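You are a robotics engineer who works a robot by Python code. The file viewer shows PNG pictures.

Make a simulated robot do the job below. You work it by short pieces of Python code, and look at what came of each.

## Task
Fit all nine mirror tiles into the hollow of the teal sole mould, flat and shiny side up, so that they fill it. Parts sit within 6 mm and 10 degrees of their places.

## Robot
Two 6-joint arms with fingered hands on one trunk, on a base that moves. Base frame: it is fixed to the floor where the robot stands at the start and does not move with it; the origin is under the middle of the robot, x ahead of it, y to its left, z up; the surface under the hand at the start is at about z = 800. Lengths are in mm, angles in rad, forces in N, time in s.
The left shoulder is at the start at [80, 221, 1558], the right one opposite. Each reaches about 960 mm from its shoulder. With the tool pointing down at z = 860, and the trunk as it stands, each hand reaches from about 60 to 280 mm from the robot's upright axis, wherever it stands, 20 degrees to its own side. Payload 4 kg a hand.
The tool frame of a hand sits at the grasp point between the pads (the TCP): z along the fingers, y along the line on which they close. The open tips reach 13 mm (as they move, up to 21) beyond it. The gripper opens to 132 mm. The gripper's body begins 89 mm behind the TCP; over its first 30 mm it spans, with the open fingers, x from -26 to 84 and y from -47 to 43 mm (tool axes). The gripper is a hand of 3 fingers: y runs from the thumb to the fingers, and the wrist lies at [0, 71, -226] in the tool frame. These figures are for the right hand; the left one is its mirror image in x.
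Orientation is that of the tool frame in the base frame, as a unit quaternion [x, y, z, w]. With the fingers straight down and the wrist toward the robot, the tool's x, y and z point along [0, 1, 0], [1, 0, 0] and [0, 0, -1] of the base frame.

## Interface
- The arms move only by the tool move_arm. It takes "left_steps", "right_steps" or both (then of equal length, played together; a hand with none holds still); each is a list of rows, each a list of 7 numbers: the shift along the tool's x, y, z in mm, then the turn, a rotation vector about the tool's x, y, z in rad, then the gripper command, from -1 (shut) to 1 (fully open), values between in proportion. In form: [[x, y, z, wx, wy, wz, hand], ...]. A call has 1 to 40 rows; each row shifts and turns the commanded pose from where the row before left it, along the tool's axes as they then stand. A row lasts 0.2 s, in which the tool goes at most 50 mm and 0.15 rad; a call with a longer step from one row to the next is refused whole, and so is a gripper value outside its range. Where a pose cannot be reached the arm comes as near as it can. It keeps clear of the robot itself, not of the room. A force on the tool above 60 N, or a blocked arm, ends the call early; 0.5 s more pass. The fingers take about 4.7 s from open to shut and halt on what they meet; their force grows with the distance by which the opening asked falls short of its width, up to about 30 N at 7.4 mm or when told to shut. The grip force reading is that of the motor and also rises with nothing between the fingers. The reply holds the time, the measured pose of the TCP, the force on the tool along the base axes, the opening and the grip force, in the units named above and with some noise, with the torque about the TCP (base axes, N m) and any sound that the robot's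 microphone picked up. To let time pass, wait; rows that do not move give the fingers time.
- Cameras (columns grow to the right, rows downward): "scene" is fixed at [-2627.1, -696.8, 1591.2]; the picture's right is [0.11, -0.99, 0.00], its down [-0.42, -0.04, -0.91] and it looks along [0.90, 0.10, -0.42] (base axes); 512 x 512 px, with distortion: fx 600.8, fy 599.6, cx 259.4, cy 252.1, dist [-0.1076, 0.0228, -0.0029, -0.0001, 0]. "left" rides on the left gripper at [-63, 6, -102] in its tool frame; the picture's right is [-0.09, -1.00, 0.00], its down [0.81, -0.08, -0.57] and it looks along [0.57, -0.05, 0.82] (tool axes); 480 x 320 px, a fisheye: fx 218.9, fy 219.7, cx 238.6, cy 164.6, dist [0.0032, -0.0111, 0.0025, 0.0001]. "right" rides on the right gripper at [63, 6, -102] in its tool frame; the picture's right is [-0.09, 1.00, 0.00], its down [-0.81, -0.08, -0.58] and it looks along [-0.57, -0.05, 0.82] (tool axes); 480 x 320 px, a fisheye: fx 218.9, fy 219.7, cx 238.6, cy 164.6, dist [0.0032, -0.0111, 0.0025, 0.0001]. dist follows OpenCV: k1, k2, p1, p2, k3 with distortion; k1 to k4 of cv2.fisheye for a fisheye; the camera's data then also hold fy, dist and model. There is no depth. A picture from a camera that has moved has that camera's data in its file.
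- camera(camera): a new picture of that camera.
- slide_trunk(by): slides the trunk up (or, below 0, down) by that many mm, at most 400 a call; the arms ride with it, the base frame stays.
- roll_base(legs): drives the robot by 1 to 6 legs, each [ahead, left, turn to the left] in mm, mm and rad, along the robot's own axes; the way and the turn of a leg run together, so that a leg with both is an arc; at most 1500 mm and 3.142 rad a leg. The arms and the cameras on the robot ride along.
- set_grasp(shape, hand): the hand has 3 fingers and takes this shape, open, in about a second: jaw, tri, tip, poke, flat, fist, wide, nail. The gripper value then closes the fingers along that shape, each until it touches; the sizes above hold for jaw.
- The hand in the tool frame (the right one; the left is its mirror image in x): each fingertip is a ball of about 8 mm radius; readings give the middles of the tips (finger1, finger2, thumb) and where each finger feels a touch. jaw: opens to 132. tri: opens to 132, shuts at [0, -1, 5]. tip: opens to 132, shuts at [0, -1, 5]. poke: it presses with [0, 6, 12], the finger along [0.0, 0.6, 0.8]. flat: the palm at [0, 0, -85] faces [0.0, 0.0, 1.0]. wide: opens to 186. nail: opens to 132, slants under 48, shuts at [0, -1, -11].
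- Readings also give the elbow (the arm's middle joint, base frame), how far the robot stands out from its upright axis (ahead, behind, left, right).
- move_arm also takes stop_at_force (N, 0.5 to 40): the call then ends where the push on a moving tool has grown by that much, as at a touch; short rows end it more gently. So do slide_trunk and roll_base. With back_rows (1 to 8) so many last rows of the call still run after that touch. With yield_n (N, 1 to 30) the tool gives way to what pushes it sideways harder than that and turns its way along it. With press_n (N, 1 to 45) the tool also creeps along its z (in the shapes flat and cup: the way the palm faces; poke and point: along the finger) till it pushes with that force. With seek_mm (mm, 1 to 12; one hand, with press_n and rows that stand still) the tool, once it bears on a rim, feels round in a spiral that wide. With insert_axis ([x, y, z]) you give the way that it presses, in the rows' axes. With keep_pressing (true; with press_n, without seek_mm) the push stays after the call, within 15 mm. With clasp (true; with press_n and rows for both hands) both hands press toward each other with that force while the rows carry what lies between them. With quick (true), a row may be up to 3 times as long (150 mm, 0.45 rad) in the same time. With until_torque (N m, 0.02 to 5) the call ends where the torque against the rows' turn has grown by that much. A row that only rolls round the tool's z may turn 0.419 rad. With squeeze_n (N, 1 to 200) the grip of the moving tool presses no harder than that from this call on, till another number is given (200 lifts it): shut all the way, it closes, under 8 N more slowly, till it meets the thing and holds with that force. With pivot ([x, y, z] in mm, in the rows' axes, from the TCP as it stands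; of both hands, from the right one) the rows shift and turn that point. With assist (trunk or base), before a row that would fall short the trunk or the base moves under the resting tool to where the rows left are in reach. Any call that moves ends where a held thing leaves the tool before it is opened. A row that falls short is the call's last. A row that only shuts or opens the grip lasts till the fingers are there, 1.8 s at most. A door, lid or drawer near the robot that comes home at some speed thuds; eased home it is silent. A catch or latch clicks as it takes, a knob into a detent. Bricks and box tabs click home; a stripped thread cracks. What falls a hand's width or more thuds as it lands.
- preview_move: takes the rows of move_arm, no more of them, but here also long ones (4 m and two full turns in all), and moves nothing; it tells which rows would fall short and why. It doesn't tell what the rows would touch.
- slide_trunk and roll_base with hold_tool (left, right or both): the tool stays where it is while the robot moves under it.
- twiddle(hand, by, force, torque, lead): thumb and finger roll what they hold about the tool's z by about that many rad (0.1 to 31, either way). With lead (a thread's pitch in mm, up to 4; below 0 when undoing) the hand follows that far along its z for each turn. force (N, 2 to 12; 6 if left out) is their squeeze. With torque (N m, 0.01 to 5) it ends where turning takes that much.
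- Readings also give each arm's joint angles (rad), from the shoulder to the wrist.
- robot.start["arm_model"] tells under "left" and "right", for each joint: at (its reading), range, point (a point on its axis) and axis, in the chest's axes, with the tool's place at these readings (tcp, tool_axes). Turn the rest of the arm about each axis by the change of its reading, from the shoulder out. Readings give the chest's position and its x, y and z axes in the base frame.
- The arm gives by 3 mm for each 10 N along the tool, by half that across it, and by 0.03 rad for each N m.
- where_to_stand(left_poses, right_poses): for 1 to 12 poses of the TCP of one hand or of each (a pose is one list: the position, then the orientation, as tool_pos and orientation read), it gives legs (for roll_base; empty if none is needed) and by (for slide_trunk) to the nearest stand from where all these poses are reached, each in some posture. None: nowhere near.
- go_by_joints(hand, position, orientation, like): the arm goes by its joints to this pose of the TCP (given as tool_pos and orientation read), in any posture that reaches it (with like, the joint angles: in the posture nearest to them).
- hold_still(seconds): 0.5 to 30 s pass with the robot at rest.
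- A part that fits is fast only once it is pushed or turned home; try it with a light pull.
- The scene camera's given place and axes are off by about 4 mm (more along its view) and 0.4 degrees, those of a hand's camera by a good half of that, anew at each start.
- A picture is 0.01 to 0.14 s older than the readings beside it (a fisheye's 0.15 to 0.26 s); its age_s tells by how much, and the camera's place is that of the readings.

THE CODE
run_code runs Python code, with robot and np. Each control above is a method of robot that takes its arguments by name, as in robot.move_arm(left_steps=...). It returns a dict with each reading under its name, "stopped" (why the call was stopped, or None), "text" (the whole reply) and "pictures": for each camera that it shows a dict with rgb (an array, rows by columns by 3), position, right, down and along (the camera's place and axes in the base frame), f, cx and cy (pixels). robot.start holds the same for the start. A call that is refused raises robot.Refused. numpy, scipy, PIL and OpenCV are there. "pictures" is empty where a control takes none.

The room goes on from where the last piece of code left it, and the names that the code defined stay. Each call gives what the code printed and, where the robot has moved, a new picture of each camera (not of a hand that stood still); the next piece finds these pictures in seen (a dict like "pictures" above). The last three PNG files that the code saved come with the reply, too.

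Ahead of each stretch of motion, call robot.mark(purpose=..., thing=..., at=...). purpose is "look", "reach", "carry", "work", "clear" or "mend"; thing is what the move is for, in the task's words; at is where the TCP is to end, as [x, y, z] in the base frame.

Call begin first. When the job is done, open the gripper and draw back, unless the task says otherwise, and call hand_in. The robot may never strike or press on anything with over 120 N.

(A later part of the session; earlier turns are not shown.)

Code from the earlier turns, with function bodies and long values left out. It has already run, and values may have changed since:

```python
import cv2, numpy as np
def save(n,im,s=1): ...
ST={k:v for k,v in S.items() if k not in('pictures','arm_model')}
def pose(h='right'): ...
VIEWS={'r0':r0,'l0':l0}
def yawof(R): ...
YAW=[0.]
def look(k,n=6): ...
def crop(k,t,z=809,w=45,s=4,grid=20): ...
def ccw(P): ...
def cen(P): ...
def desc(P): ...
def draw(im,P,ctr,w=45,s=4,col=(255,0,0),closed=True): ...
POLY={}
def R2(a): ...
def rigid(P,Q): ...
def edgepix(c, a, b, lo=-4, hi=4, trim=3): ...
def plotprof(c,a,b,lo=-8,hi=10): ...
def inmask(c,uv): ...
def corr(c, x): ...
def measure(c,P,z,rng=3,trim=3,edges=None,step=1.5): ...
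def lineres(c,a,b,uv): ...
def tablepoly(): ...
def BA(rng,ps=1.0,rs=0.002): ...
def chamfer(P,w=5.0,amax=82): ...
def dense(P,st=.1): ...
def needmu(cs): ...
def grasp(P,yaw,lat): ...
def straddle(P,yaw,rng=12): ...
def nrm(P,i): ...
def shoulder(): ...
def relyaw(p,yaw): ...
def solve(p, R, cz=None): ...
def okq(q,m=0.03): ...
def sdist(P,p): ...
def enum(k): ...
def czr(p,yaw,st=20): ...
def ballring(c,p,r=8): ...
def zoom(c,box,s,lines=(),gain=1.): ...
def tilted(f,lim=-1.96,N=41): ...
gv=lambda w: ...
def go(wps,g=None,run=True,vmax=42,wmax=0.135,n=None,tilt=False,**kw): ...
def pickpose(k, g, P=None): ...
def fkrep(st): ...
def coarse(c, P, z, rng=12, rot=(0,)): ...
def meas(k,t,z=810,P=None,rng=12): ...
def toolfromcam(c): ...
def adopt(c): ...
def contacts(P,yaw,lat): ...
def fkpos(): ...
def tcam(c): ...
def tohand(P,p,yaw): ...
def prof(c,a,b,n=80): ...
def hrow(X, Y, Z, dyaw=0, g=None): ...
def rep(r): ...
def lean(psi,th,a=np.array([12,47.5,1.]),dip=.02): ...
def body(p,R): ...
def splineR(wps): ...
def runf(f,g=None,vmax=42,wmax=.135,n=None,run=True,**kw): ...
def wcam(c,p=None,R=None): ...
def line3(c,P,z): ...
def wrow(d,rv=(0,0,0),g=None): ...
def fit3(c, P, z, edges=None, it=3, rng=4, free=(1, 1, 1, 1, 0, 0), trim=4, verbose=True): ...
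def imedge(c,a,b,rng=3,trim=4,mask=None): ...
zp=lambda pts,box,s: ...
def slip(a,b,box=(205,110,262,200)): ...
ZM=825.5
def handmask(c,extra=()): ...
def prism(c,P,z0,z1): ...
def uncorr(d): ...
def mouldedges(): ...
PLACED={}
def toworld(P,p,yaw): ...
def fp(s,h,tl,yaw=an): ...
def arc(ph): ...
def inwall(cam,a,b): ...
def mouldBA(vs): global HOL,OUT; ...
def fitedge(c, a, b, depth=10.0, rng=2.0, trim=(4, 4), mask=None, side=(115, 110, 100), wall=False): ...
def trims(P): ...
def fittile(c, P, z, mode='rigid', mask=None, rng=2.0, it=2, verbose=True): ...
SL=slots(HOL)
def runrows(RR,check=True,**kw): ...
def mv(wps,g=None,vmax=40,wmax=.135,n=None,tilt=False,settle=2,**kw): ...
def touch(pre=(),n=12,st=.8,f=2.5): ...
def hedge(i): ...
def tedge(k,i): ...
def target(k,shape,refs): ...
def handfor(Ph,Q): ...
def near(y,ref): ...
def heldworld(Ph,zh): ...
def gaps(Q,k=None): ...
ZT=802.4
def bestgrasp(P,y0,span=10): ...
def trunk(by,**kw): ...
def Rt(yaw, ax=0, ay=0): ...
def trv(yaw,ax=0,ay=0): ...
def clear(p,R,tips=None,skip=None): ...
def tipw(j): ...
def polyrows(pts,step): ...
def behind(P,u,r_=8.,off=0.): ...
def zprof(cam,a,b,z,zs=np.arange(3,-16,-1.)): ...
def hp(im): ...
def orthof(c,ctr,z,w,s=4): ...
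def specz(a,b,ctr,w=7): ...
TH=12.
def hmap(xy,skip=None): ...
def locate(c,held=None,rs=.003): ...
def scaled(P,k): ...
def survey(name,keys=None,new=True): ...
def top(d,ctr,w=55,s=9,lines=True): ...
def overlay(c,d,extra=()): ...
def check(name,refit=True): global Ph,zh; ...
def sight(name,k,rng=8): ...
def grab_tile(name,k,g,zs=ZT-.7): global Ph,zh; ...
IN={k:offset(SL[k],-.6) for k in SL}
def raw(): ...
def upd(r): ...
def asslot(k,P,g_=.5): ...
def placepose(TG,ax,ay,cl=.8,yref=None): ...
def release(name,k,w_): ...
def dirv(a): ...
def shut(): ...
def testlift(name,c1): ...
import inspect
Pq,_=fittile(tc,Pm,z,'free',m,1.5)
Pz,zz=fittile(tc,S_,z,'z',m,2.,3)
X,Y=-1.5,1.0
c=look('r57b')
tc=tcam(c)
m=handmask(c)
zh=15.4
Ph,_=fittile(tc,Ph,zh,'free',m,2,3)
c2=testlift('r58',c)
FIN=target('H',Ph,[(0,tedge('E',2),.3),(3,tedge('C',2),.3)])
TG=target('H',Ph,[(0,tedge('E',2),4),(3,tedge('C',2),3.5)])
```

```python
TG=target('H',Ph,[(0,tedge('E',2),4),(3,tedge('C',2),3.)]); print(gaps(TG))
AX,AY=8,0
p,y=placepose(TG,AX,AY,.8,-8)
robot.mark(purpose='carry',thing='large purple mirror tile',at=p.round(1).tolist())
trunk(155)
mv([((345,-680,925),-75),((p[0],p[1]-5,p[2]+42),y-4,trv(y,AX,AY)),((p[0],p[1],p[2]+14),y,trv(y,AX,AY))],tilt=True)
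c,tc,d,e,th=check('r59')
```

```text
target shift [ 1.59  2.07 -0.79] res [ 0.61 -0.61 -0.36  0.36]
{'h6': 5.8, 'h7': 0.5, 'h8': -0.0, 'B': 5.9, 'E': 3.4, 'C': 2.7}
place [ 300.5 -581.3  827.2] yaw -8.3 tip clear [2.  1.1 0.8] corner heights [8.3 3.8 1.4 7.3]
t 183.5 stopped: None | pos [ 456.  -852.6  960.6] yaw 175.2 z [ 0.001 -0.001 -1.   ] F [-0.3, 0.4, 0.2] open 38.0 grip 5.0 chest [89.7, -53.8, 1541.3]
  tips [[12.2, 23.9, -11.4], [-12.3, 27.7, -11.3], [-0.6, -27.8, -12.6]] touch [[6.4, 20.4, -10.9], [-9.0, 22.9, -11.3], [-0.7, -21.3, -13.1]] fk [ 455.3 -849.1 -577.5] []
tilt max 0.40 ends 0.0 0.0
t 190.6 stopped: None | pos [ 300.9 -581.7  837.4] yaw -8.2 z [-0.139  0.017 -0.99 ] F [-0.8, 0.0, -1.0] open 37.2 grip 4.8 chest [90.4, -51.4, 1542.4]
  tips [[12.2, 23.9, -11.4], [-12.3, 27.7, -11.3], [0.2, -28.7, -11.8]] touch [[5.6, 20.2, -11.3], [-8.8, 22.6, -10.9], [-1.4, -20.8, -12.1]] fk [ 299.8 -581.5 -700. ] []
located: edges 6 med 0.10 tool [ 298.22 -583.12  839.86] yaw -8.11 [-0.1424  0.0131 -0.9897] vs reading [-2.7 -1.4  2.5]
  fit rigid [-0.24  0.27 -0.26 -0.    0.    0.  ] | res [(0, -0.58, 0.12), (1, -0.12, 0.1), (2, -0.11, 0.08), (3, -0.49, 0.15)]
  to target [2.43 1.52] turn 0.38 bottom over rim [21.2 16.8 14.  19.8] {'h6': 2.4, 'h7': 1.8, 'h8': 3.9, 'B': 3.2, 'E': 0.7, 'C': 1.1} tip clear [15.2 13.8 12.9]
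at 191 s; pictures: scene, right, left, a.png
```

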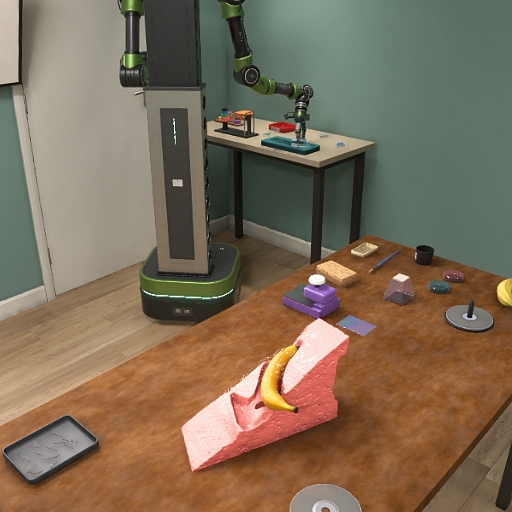

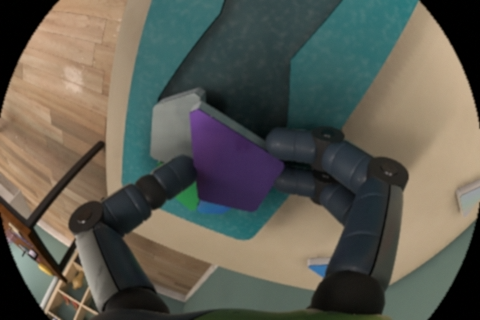

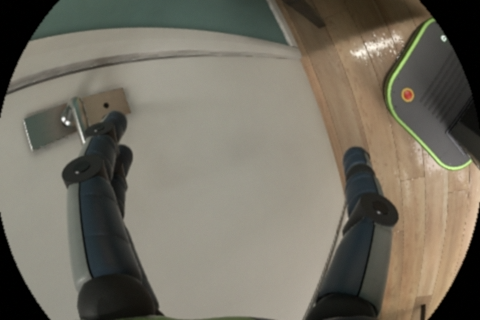

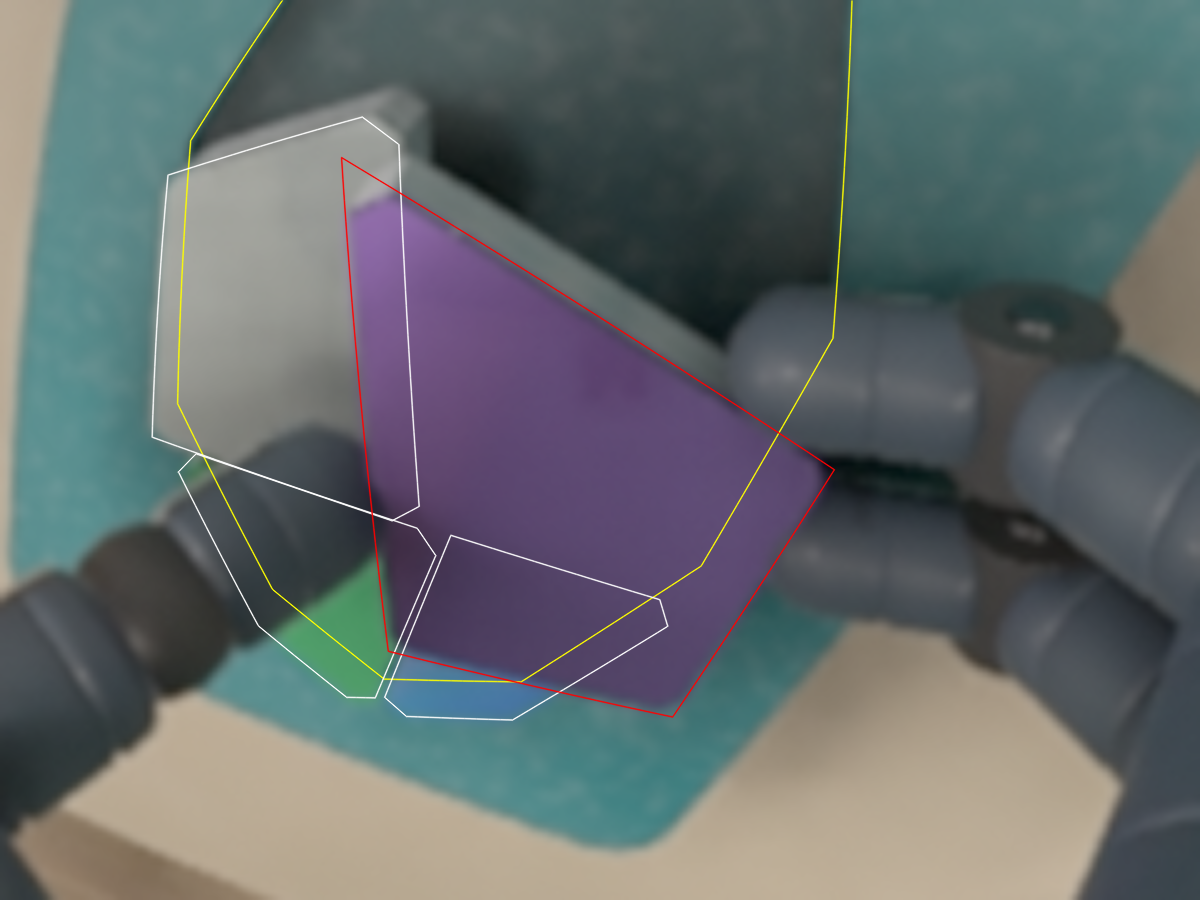

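```python
p,y=placepose(TG,AX,AY,.8,-8)
mv([((p[0],p[1],p[2]+6),y,trv(y,AX,AY)),((p[0],p[1],p[2]+.5),y,trv(y,AX,AY))],vmax=3,stop_at_force=3)
c,tc,d,e,th=check('r60')
```

```text
place [ 300.7 -581.6  827.8] yaw -7.7 tip clear [2.7 1.8 0.8] corner heights [9.  4.6 2.  8. ]
t 192.6 stopped: None | pos [ 302.6 -580.8  827.3] yaw -7.6 z [-0.138  0.025 -0.99 ] F [0.3, -0.3, -0.3] open 37.1 grip 5.0 chest [90.4, -51.5, 1542.4]
  tips [[12.2, 23.9, -11.4], [-12.3, 27.7, -11.3], [0.2, -28.7, -11.8]] touch [[6.2, 20.2, -9.7], [-8.7, 21.7, -11.4], [-1.0, -22.1, -11.7]] fk [ 301.1 -579.7 -711.7] []
located: edges 6 med 0.09 tool [ 299.56 -582.3   828.54] yaw -7.55 [-0.1432  0.021  -0.9895] vs reading [-3.  -1.5  1.2]
  fit rigid [ 0.45 -0.    0.18 -0.    0.    0.  ] | res [(0, -0.49, 0.12), (1, -0.06, 0.1), (2, -0.1, 0.08), (3, -0.33, 0.16)]
  to target [0.64 0.82] turn -0.57 bottom over rim [9.7 5.1 2.6 8.8] {'h6': 3.6, 'h7': 1.0, 'h8': 0.8, 'B': 5.1, 'E': 2.6, 'C': 2.1} tip clear [3.9 2.3 1.7]
at 193 s; pictures: scene, right, a.png
```

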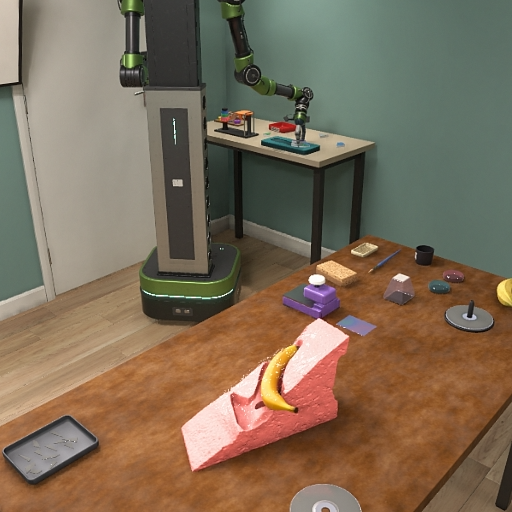

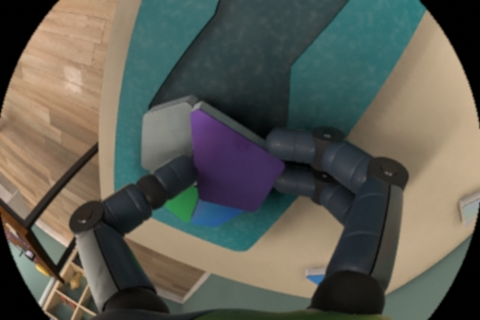

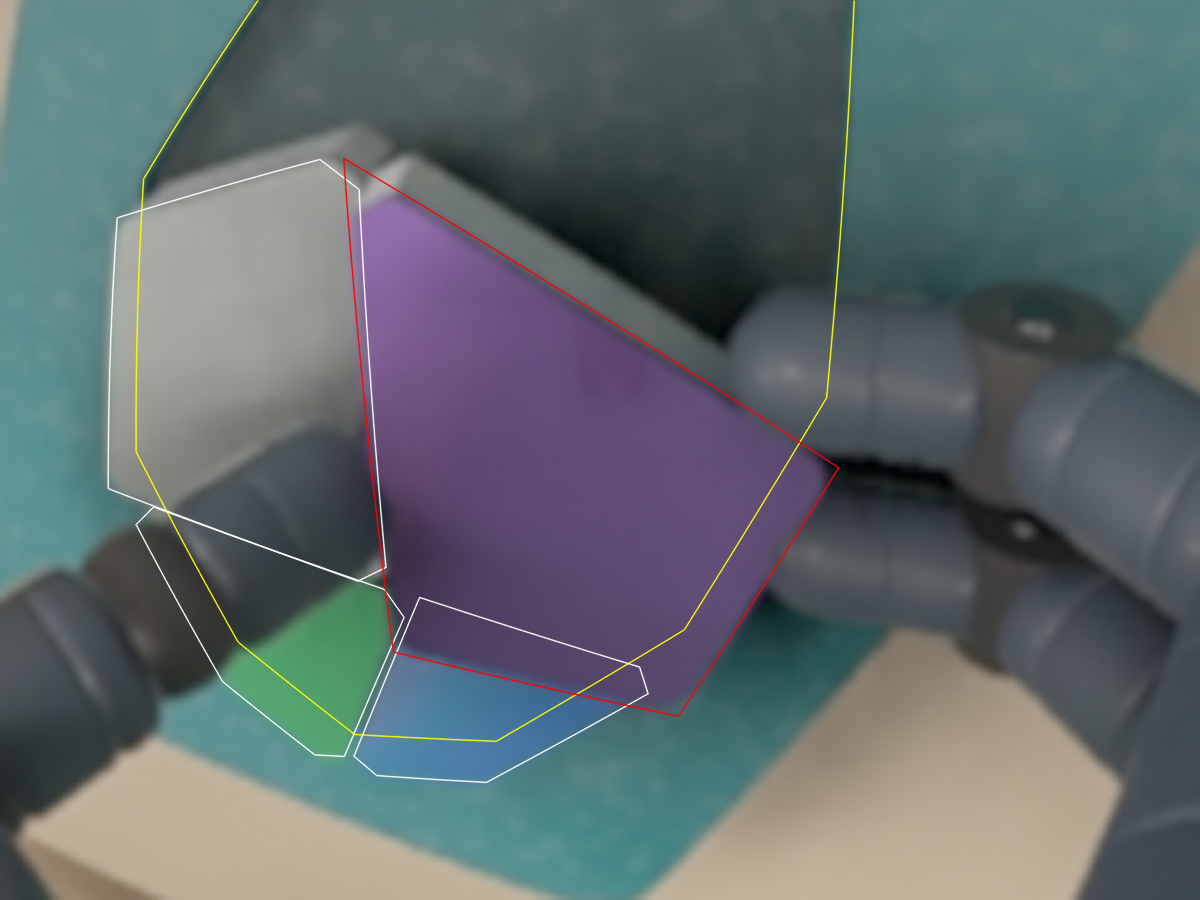

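```python
runrows([wrow([.35,.4,-.6])]*2,stop_at_force=2)
robot.mark(purpose='clear',thing='large purple mirror tile',at=pose()[0].round(1).tolist())
c,d=release('r61','H',44)
```

```text
t 193.4 stopped: None | pos [ 301.9 -579.3  827.2] yaw -7.6 z [-0.138  0.025 -0.99 ] F [0.3, -0.3, -0.1] open 37.1 grip 4.6 chest [90.4, -51.4, 1542.4]
  tips [[12.2, 23.9, -11.4], [-12.3, 27.7, -11.3], [0.2, -28.7, -11.8]] touch [[5.1, 20.2, -10.5], [-8.6, 22.0, -10.1], [-0.6, -20.5, -12.2]] fk [ 301.6 -578.8 -712.1] []
t 194.6 stopped: None | pos [ 301.9 -579.1  827.2] yaw -7.6 z [-0.138  0.025 -0.99 ] F [-0.8, -0.3, 0.3] open 44.2 grip 0.1 chest [90.4, -51.4, 1542.4]
  tips [[12.2, 29.3, -11.1], [-11.7, 30.3, -10.4], [-0.5, -30.7, -10.9]] touch None fk [ 301.6 -578.8 -712.1] []
located: edges 7 med 0.10 tool [ 300.39 -580.87  827.5 ] yaw -7.66 [-0.1435  0.0189 -0.9895] vs reading [-1.5 -1.8  0.3]
  fit rigid [-0.15  0.14 -0.21  0.   -0.   -0.  ] | res [(0, 0.19, 0.24), (1, 0.01, 0.08), (2, 0.02, 0.09), (3, 0.11, 0.18)]
{'h7': 0.9, 'h8': -0.2, 'B': 6.5, 'E': 4.6, 'C': 2.1} [0.4 0.6] tip clear [0.8 0.  0. ]
at 195 s; pictures: scene, right, a.png
```

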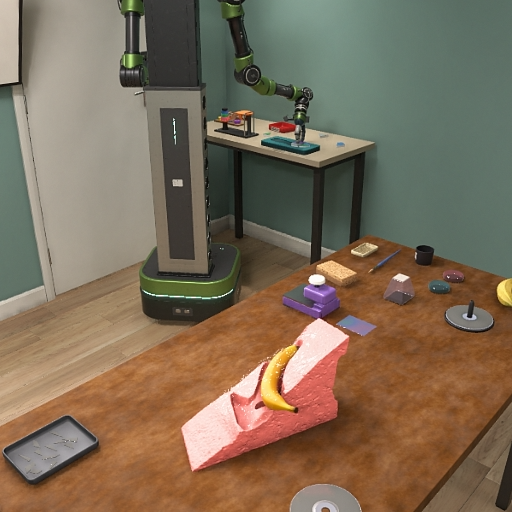

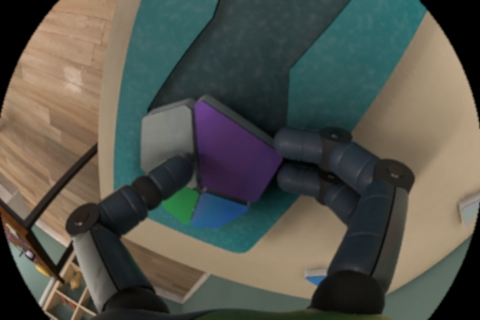

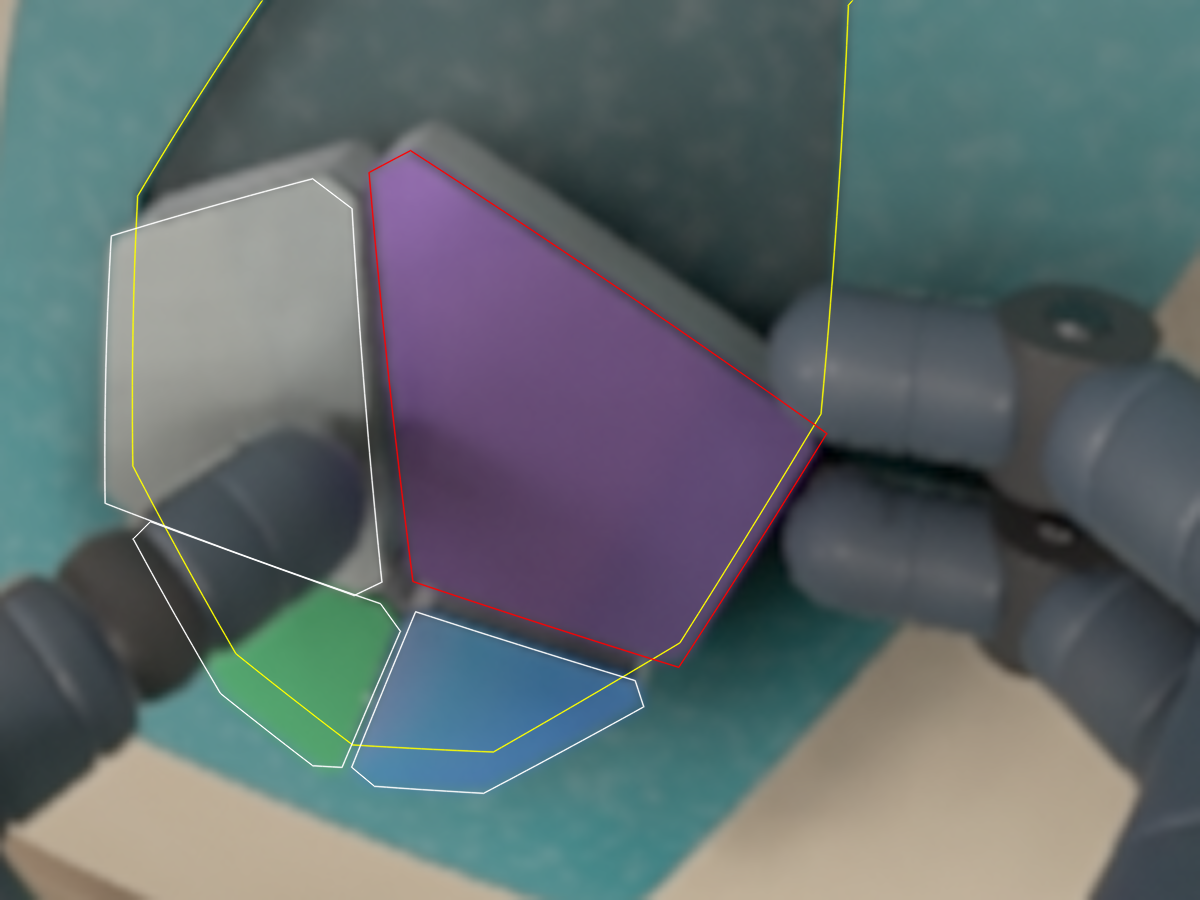

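```python
dv=cen(FIN)-cen(PLACED['H']); print(dv,np.degrees(np.arctan2(dv[1],dv[0])))
u=dirv(216)
for s in range(0,14,2): print(s,[round(sdist(P_,tipw(j)[:2]+u*s),1) for P_ in (PLACED['H'],FIN) for j in (0,1)], tipw(0)[2]-ZM)
```

```text
[-3.81299067 -2.9430994 ] -142.3368441175982
0 [9.3, 10.1, 14.5, 11.4] 8.74048697646731
2 [7.3, 9.4, 12.5, 10.8] 8.74048697646731
4 [5.3, 8.7, 10.5, 10.1] 8.74048697646731
6 [3.3, 8.1, 8.5, 9.5] 8.74048697646731
8 [1.3, 7.4, 6.5, 8.9] 8.74048697646731
10 [-0.6, 6.7, 4.6, 8.2] 8.74048697646731
12 [-2.6, 6.0, 2.6, 7.6] 8.74048697646731
at 195 s; pictures: none, as the robot has not moved
```

```python
u=dirv(213); p=pose()[0]
robot.mark(purpose='work',thing='large purple mirror tile',at=(p+np.r_[u*8,1.2]).round(1).tolist())
RR=[wrow(np.r_[u*.7,.65],trv(YAW[0],1,0))]*2+[wrow(np.r_[u*.7,0])]*12
runrows(RR,stop_at_force=2)
PLACED['H']=FIN.copy(); c,d=survey('r62',['H']); overlay(c,d); print(clear(*pose()))
```

```text
t 197.8 stopped: None | pos [ 294.  -585.   830.3] yaw -7.6 z [-0.168  0.023 -0.986] F [1.0, 1.1, 0.9] open 44.9 grip 0.1 chest [90.6, -51.1, 1542.4]
  tips [[12.2, 29.3, -11.1], [-11.7, 30.3, -10.4], [-0.5, -30.7, -10.9]] touch [[7.3, 26.7, -3.6], None, None] fk [ 294.6 -584.9 -710.3] []
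located: edges 6 med 0.11 tool [ 293.43 -586.95  829.36] yaw -7.47 [-0.1722  0.0195 -0.9849] vs reading [-0.6 -1.9 -0.9]
  fit rigid [-0.05  0.28 -0.65  0.   -0.   -0.  ] | res [(0, 1.38, 0.2), (1, 0.08, 0.09), (2, 0.13, 0.09), (3, 0.48, 0.13)]
B {'h3': 0.5, 'h4': -0.1, 'h5': 4.1, 'E': 0.8, 'C': -0.1, 'H': 2.1} off slot [ 0.2 -0.8] -1.1 deg
E {'h4': 5.4, 'h5': -0.1, 'h6': -0.4, 'B': 0.9, 'C': 5.9, 'H': -0.7} off slot [ 0.4 -0.6] -0.3 deg
C {'h1': 2.0, 'h2': -0.1, 'h3': -0.3, 'B': -0.1, 'E': 5.9, 'H': 0.0} off slot [-0.7 -1.3] -1.8 deg
H {'h6': 2.8, 'h7': 1.9, 'B': 2.1, 'E': -0.6, 'C': 0.0} off slot [-1.8  0.1] -3.3 deg
[-4.58234958  0.98646094  2.71179897]
at 198 s; pictures: scene, right, a.png
```

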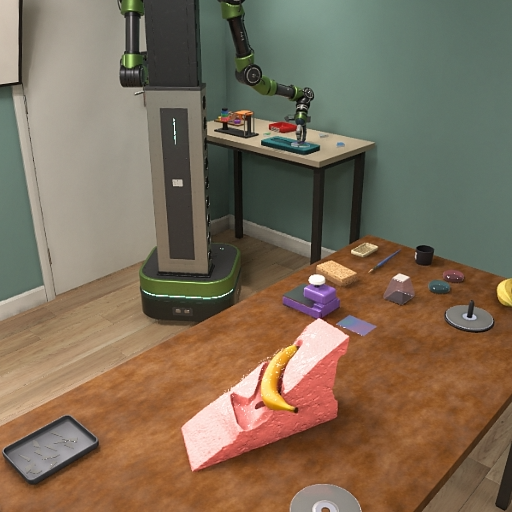

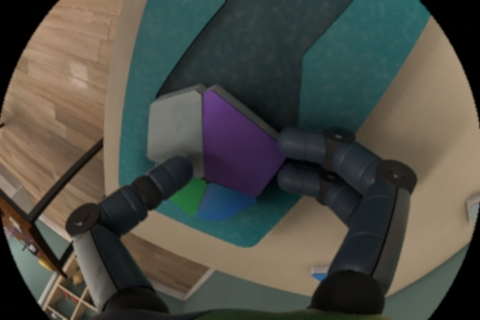

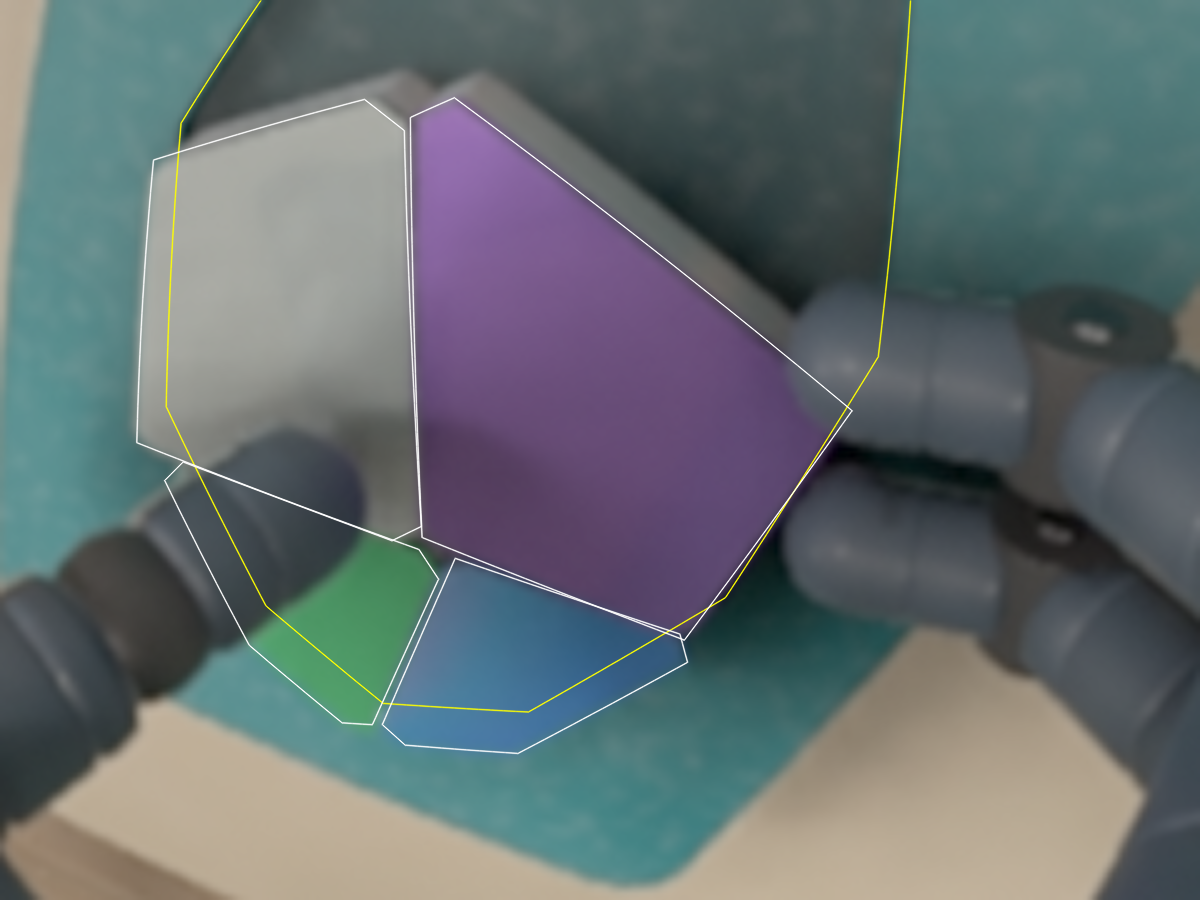

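```python
gD=bestgrasp(IN['D'],42,12); t,y=pickpose('D',gD); y=near(y,-142); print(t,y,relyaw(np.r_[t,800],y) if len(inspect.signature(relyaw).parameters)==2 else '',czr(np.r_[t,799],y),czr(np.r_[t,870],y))
print(POLY['D'].round(1),desc(POLY['D']),desc(SL['D']))
print(list(VIEWS))
```

```text
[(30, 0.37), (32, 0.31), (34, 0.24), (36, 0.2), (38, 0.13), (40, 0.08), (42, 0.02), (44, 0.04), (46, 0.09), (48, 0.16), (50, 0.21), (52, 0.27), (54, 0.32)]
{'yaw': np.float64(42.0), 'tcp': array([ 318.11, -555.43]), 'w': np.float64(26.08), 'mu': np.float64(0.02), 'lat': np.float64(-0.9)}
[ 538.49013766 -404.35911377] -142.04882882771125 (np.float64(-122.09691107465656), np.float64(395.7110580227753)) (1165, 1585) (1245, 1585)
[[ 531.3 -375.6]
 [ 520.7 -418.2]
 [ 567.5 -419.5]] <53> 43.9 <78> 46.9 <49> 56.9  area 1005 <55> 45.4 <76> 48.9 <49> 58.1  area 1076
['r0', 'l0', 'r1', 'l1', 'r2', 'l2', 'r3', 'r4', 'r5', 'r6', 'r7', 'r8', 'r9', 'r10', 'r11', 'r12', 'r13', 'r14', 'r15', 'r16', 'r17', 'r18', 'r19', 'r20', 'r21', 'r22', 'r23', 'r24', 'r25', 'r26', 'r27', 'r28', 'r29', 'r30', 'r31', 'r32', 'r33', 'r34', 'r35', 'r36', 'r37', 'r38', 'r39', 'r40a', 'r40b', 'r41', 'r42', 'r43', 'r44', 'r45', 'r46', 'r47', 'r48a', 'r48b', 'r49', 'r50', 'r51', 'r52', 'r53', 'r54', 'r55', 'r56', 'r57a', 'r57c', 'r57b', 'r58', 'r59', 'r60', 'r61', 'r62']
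at 198 s; pictures: none, as the robot has not moved
```

```python
raw(); p=pose()[0]; y0=YAW[0]
robot.mark(purpose='reach',thing='green triangular mirror tile',at=[round(t[0],1),round(t[1],1),799.])
mv([(p+[4,3,9],y0,trv(y0,9,0)),((325,-560,872),-20,trv(-20,4,0)),((362,-532,885),-45)],g=gv(40),tilt=True)
c,d=survey('r63'); save('a.png',top(d,(325,-525),125,4))
```

```text
tilt max 0.30 ends 0.0 0.3
Traceback (most recent call last):
  File "code98", line 3, in <module>
    mv([(p+[4,3,9],y0,trv(y0,9,0)),((325,-560,872),-20,trv(-20,4,0)),((362,-532,885),-45)],g=gv(40),tilt=True)
    ~~^^^^^^^^^^^^^^^^^^^^^^^^^^^^^^^^^^^^^^^^^^^^^^^^^^^^^^^^^^^^^^^^^^^^^^^^^^^^^^^^^^^^^^^^^^^^^^^^^^^^^^^^
  File "code63", line 12, in mv
    r=runrows(RR,**kw); YAW[0]=wps[-1][1]; return r
  File "code63", line 5, in runrows
    if not pv.startswith('every'): raise RuntimeError(pv)
                                   ^^^^^^^^^^^^^^^^^^^^^^
RuntimeError: right hand would fall short: row 9, 10 (row 9: joint 5 at its end (1 is at the shoulder); short by 1.0 mm and 0.105 rad; no clear posture reaches the last pose from here; it does with the base 300.0 mm ahead and 0.0 to the left; it does with the tool turned by [-0.192, -0.192, 0.0] rad about the base axes; with assist the robot looks for a place from which the rows are in reach)
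right fingertips at the last pose, as now bent (base frame): [[392.0, -545.0, 895.0], [375.0, -562.0, 895.0], [340.0, -511.0, 897.0]]
at 198 s; pictures: scene
```

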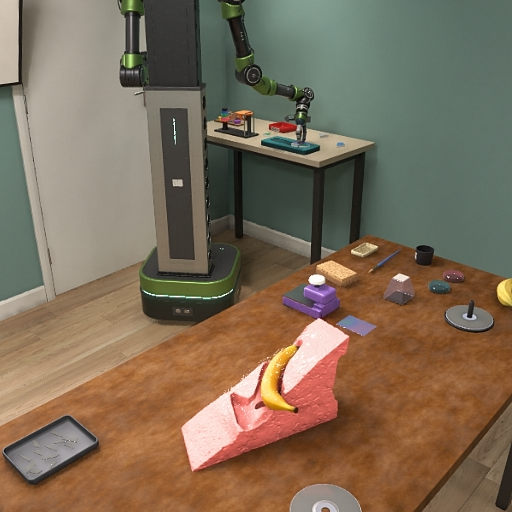

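```python
raw(); p=pose()[0]; y0=YAW[0]
mv([(p+[4,3,9],y0,trv(y0,9,0)),((325,-560,872),-22,trv(-22,4,0)),((470,-455,885),-122),((t[0]-3,t[1]-3,850),y)],g=gv(38),tilt=True)
c,w,P=sight('r63','D')
```

```text
tilt max 0.32 ends 0.0 0.0
t 202.9 stopped: None | pos [ 535.5 -407.1  849.6] yaw -142.1 z [-0.003  0.004 -1.   ] F [0.8, -0.7, 0.3] open 38.3 grip 0.0 chest [90.8, -50.8, 1541.8]
  tips [[12.0, 26.5, -11.1], [-11.7, 26.9, -10.8], [0.0, -27.6, -12.3]] touch None fk [ 535.3 -406.6 -690.2] []
  fit rigid [ 0.03  0.    0.15 -0.    0.   -0.  ] | res [(0, -0.13, 0.09), (1, -0.21, 0.1), (2, -0.56, 0.22)]
  fit free <55> 43.6 <74> 46.6 <50> 54.6  area 978 | res [(0, -0.0, 0.09), (1, -0.0, 0.1), (2, -0.01, 0.21)]
  slot     <55> 45.4 <76> 48.9 <49> 58.1  area 1076
at 203 s; pictures: scene, right, a.png
```

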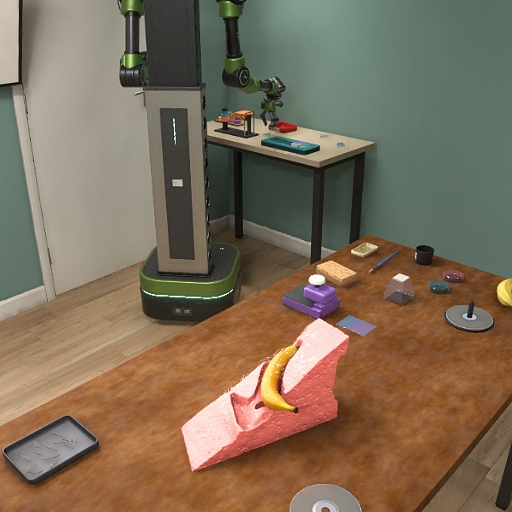

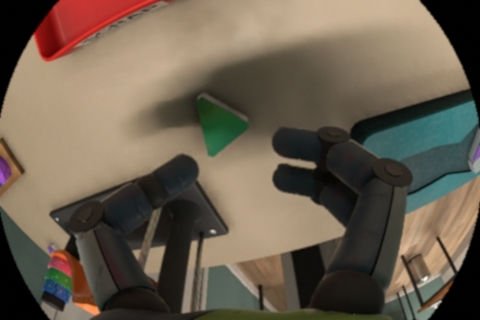

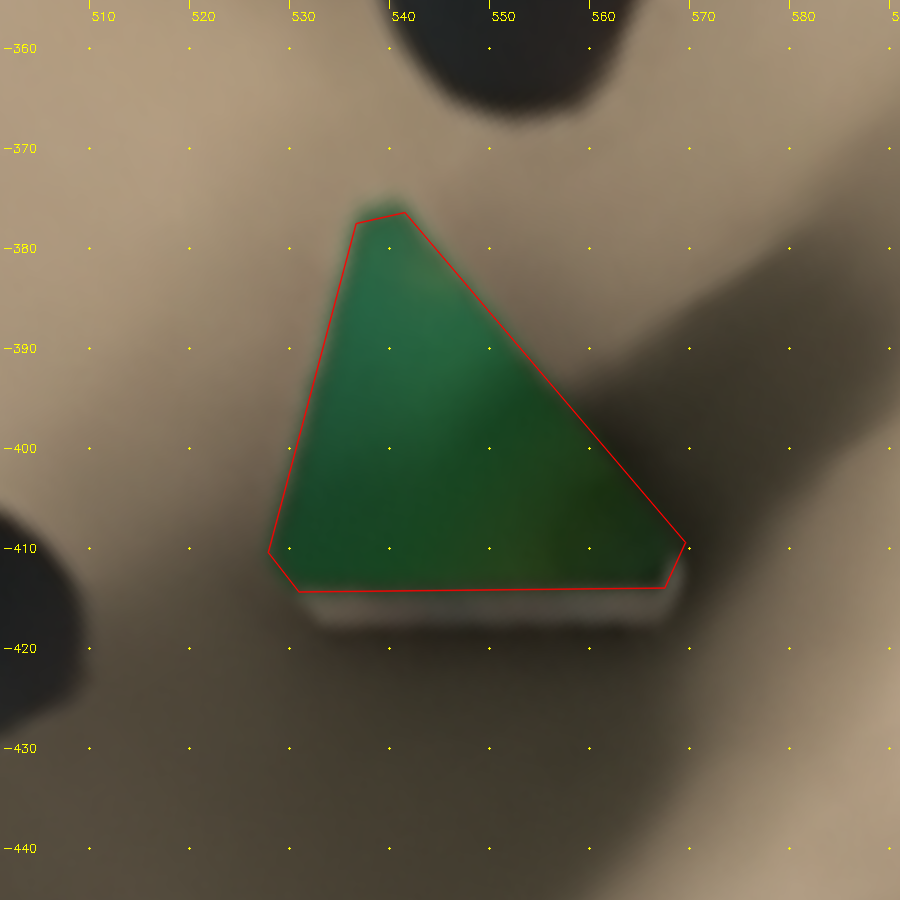

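```python
POLY['D']=asslot('D',P,.6); g=bestgrasp(POLY['D'],-142,8)
im=crop(w,(560,-370),ZT+6,110,4,20)
box=toworld(np.array([[-65,-28],[65,-28],[65,28],[-65,28]]),g['tcp'],g['yaw']); draw(im,box,(560,-370),110,4,(255,255,0)); save('a.png',im)
save('b.png',zoom(c,(0,120,300,320),4,[],1.5))
```

```text
[(-150, 0.27), (-148, 0.21), (-146, 0.15), (-144, 0.1), (-142, 0.04), (-140, 0.02), (-138, 0.08), (-136, 0.13), (-134, 0.18)]
{'yaw': np.float64(-140.0), 'tcp': array([ 544.52, -399.92]), 'w': np.float64(26.07), 'mu': np.float64(0.02), 'lat': np.float64(-1.2)}
at 203 s; pictures: a.png, b.png
```

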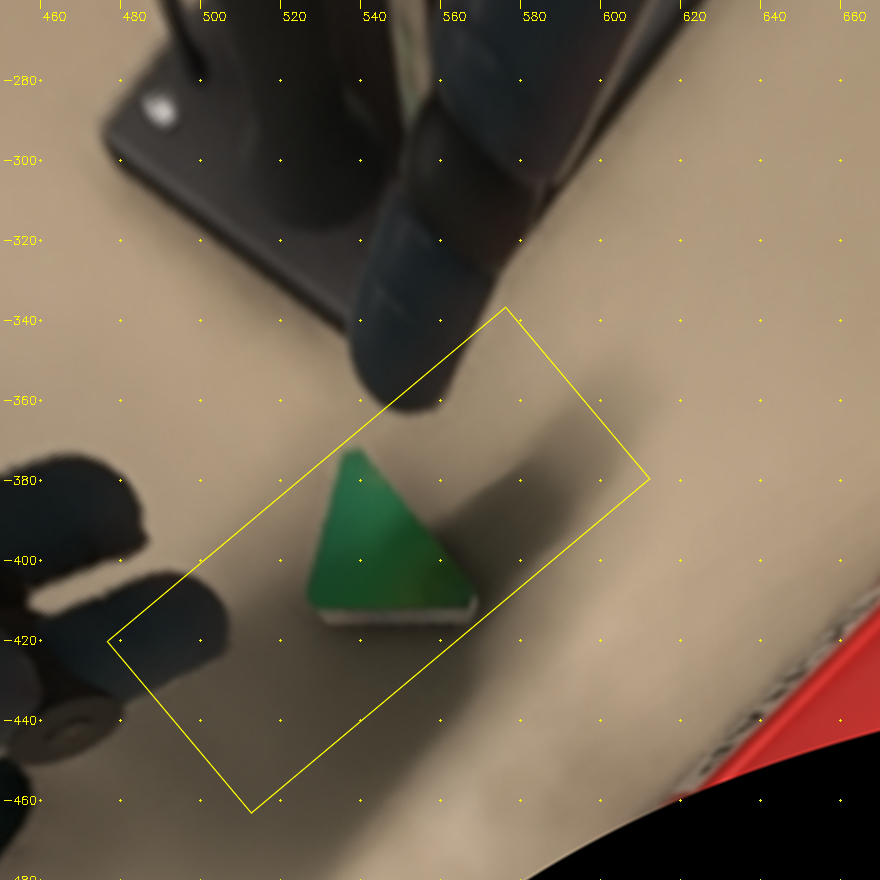

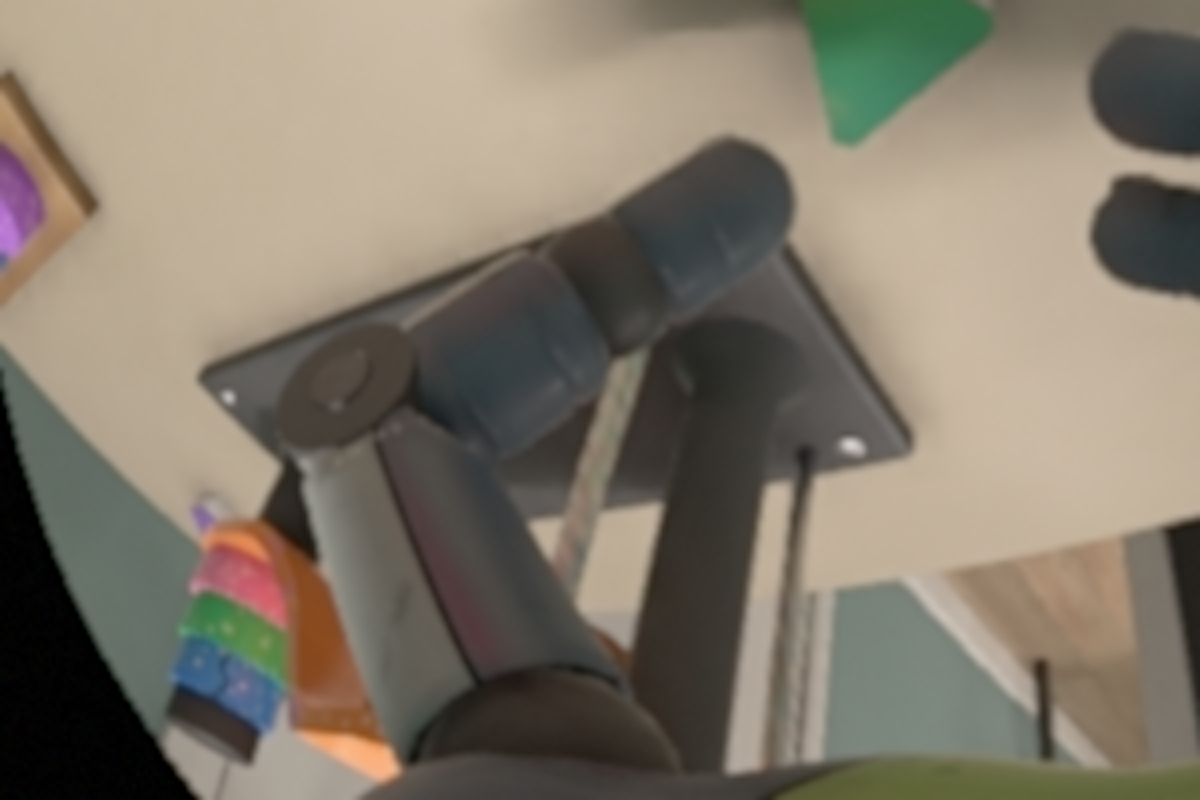

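```python
def hover(name,k,g,zs=ZT-.7,**kw):
    global Ph,zh
    y=near(g['yaw'],YAW[0]); p=pose()[0]
    mv([((*g['tcp'],min(p[2]-3,zs+19)),y),((*g['tcp'],zs+12.5),y)],**{'vmax':12,**kw})
    c=look(name+'a',6); tc=tcam(c); p,R=pose(); m=handmask(c); z=zs+TH-p[2]
    P0=tohand(POLY[k],p,yawof(R)); Ph,zh=fittile(tc,coarse(tc,P0,z,4),z,'rigid',m,2); Pz,zz=fittile(tc,Ph,z,'z',m,2); th,t=rigid(POLY[k],Ph); X,Y=R2(th)@g['tcp']+t; print('  left to go',round(X,1),round(Y,1))
    save('a.png',zoom(c,(120,50,360,240),5,[(line3(tc,Ph,zh),(255,0,0)),(line3(tc,P0,z),(0,255,0))],1.5)); return X,Y
def pinch(name,X,Y,zs=ZT-.7):
    global Ph,zh
    h=pose()[0][2]-(zs-2.6)-3
    touch([hrow(X*.7,Y*.7,-h*.15),hrow(X*.3,Y*.3,-h*.45),hrow(0,0,-h*.4)],n=14); shut()
    c=look(name+'b'); tc=tcam(c); m=handmask(c)
    Ph,zh=fittile(tc,coarse(tc,Ph-[X,Y],15.6,4,(-6,-3,0,3,6)),15.6,'rigid',m,2.5); fittile(tc,Ph,zh,'free',m,1.5); print('  tip distances',[round(sdist(Ph,(t[1],t[0])),1) for t in ST['right_fingertips']])
    save('a.png',zoom(c,(120,50,360,240),5,[(line3(tc,Ph,zh),(255,0,0))],1.5)); return c
robot.mark(purpose='reach',thing='green triangular mirror tile',at=[*g['tcp'].round(1).tolist(),799.])
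X,Y=hover('r64','D',g,vmax=6,stop_at_force=3)
```

```text
t 205.3 stopped: None | pos [ 544.8 -401.7  813.8] yaw -140.1 z [ 0.002 -0.001 -1.   ] F [0.1, -0.5, -0.8] open 38.3 grip 0.1 chest [91.1, -50.9, 1541.8]
  tips [[12.0, 26.5, -11.1], [-11.7, 26.9, -10.8], [0.0, -27.6, -12.3]] touch None fk [ 544.1 -401.  -725.3] []
  fit rigid [ 0.49 -0.42 -0.09 -0.    0.    0.  ] | res [(0, -0.22, 0.09), (1, -0.35, 0.09), (2, -0.61, 0.1)]
  fit z [-0.02 -1.27 -0.27 -1.89 -0.    0.  ] | res [(0, -0.0, 0.09), (1, 0.01, 0.09), (2, 0.01, 0.1)]
  left to go 0.6 -0.5
at 205 s; pictures: scene, right, a.png
```

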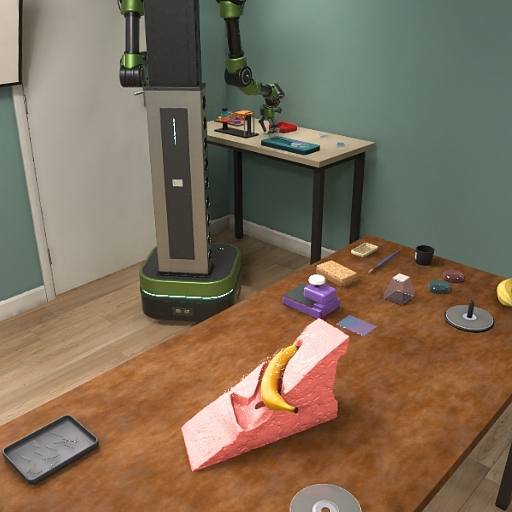

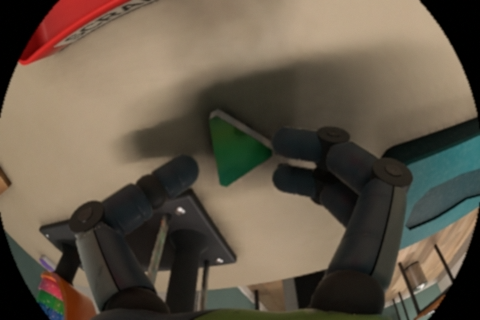

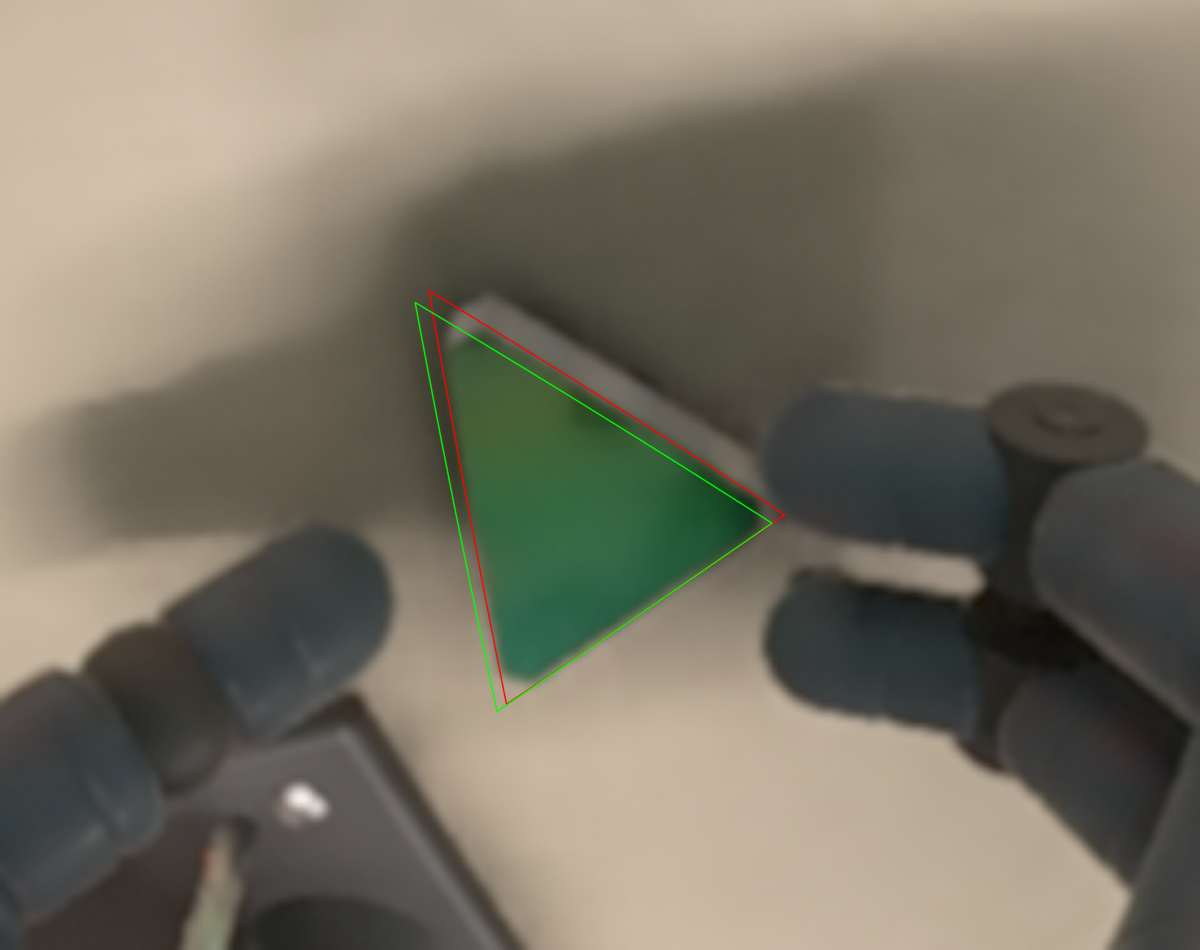

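```python
Ph=Ph+[-.5,-1.8]
c=pinch('r64',.2,-2.)
```

```text
t 208.1 stopped: stopped in row 11 (right hand): the force on the tool changed by as much as was asked; the commanded pose now lies on the row's line, as far along as the tool got | pos [ 544.  -399.6  798.5] yaw -140.1 z [ 0.002 -0.001 -1.   ] F [0.5, 1.0, 0.8] open 38.6 grip 0.0 chest [91.1, -50.9, 1541.8]
  tips [[12.0, 26.5, -11.1], [-11.7, 26.9, -10.8], [0.0, -27.6, -12.3]] touch [None, None, [-1.3, -28.0, -0.9]] fk [ 542.3 -398.9 -740.8] []
t 210.4 stopped: None | pos [ 544.4 -399.   796.9] yaw -140.1 z [ 0.004 -0.002 -1.   ] F [1.0, 0.4, 3.9] open 22.7 grip 5.2 chest [90.7, -50.5, 1541.8]
  tips [[12.3, 19.2, -11.8], [-11.9, 19.6, -11.5], [0.2, -19.8, -13.9]] touch [[7.0, 15.5, -7.2], [-6.6, 14.2, -8.3], [-0.8, -15.1, -8.2]] fk [ 542.3 -397.4 -742.3] []
  fit rigid [ 0.23 -0.59 -1.42 -0.   -0.    0.  ] | res [(0, -0.12, 0.09), (1, -0.21, 0.08), (2, -0.08, 0.09)]
  fit free <53> 44.6 <75> 45.7 <52> 54.9  area 983 | res [(0, 0.0, 0.09), (1, -0.0, 0.08), (2, -0.0, 0.09)]
  tip distances [6.9, 8.6, 6.6]
at 210 s; pictures: scene, right, a.png
```

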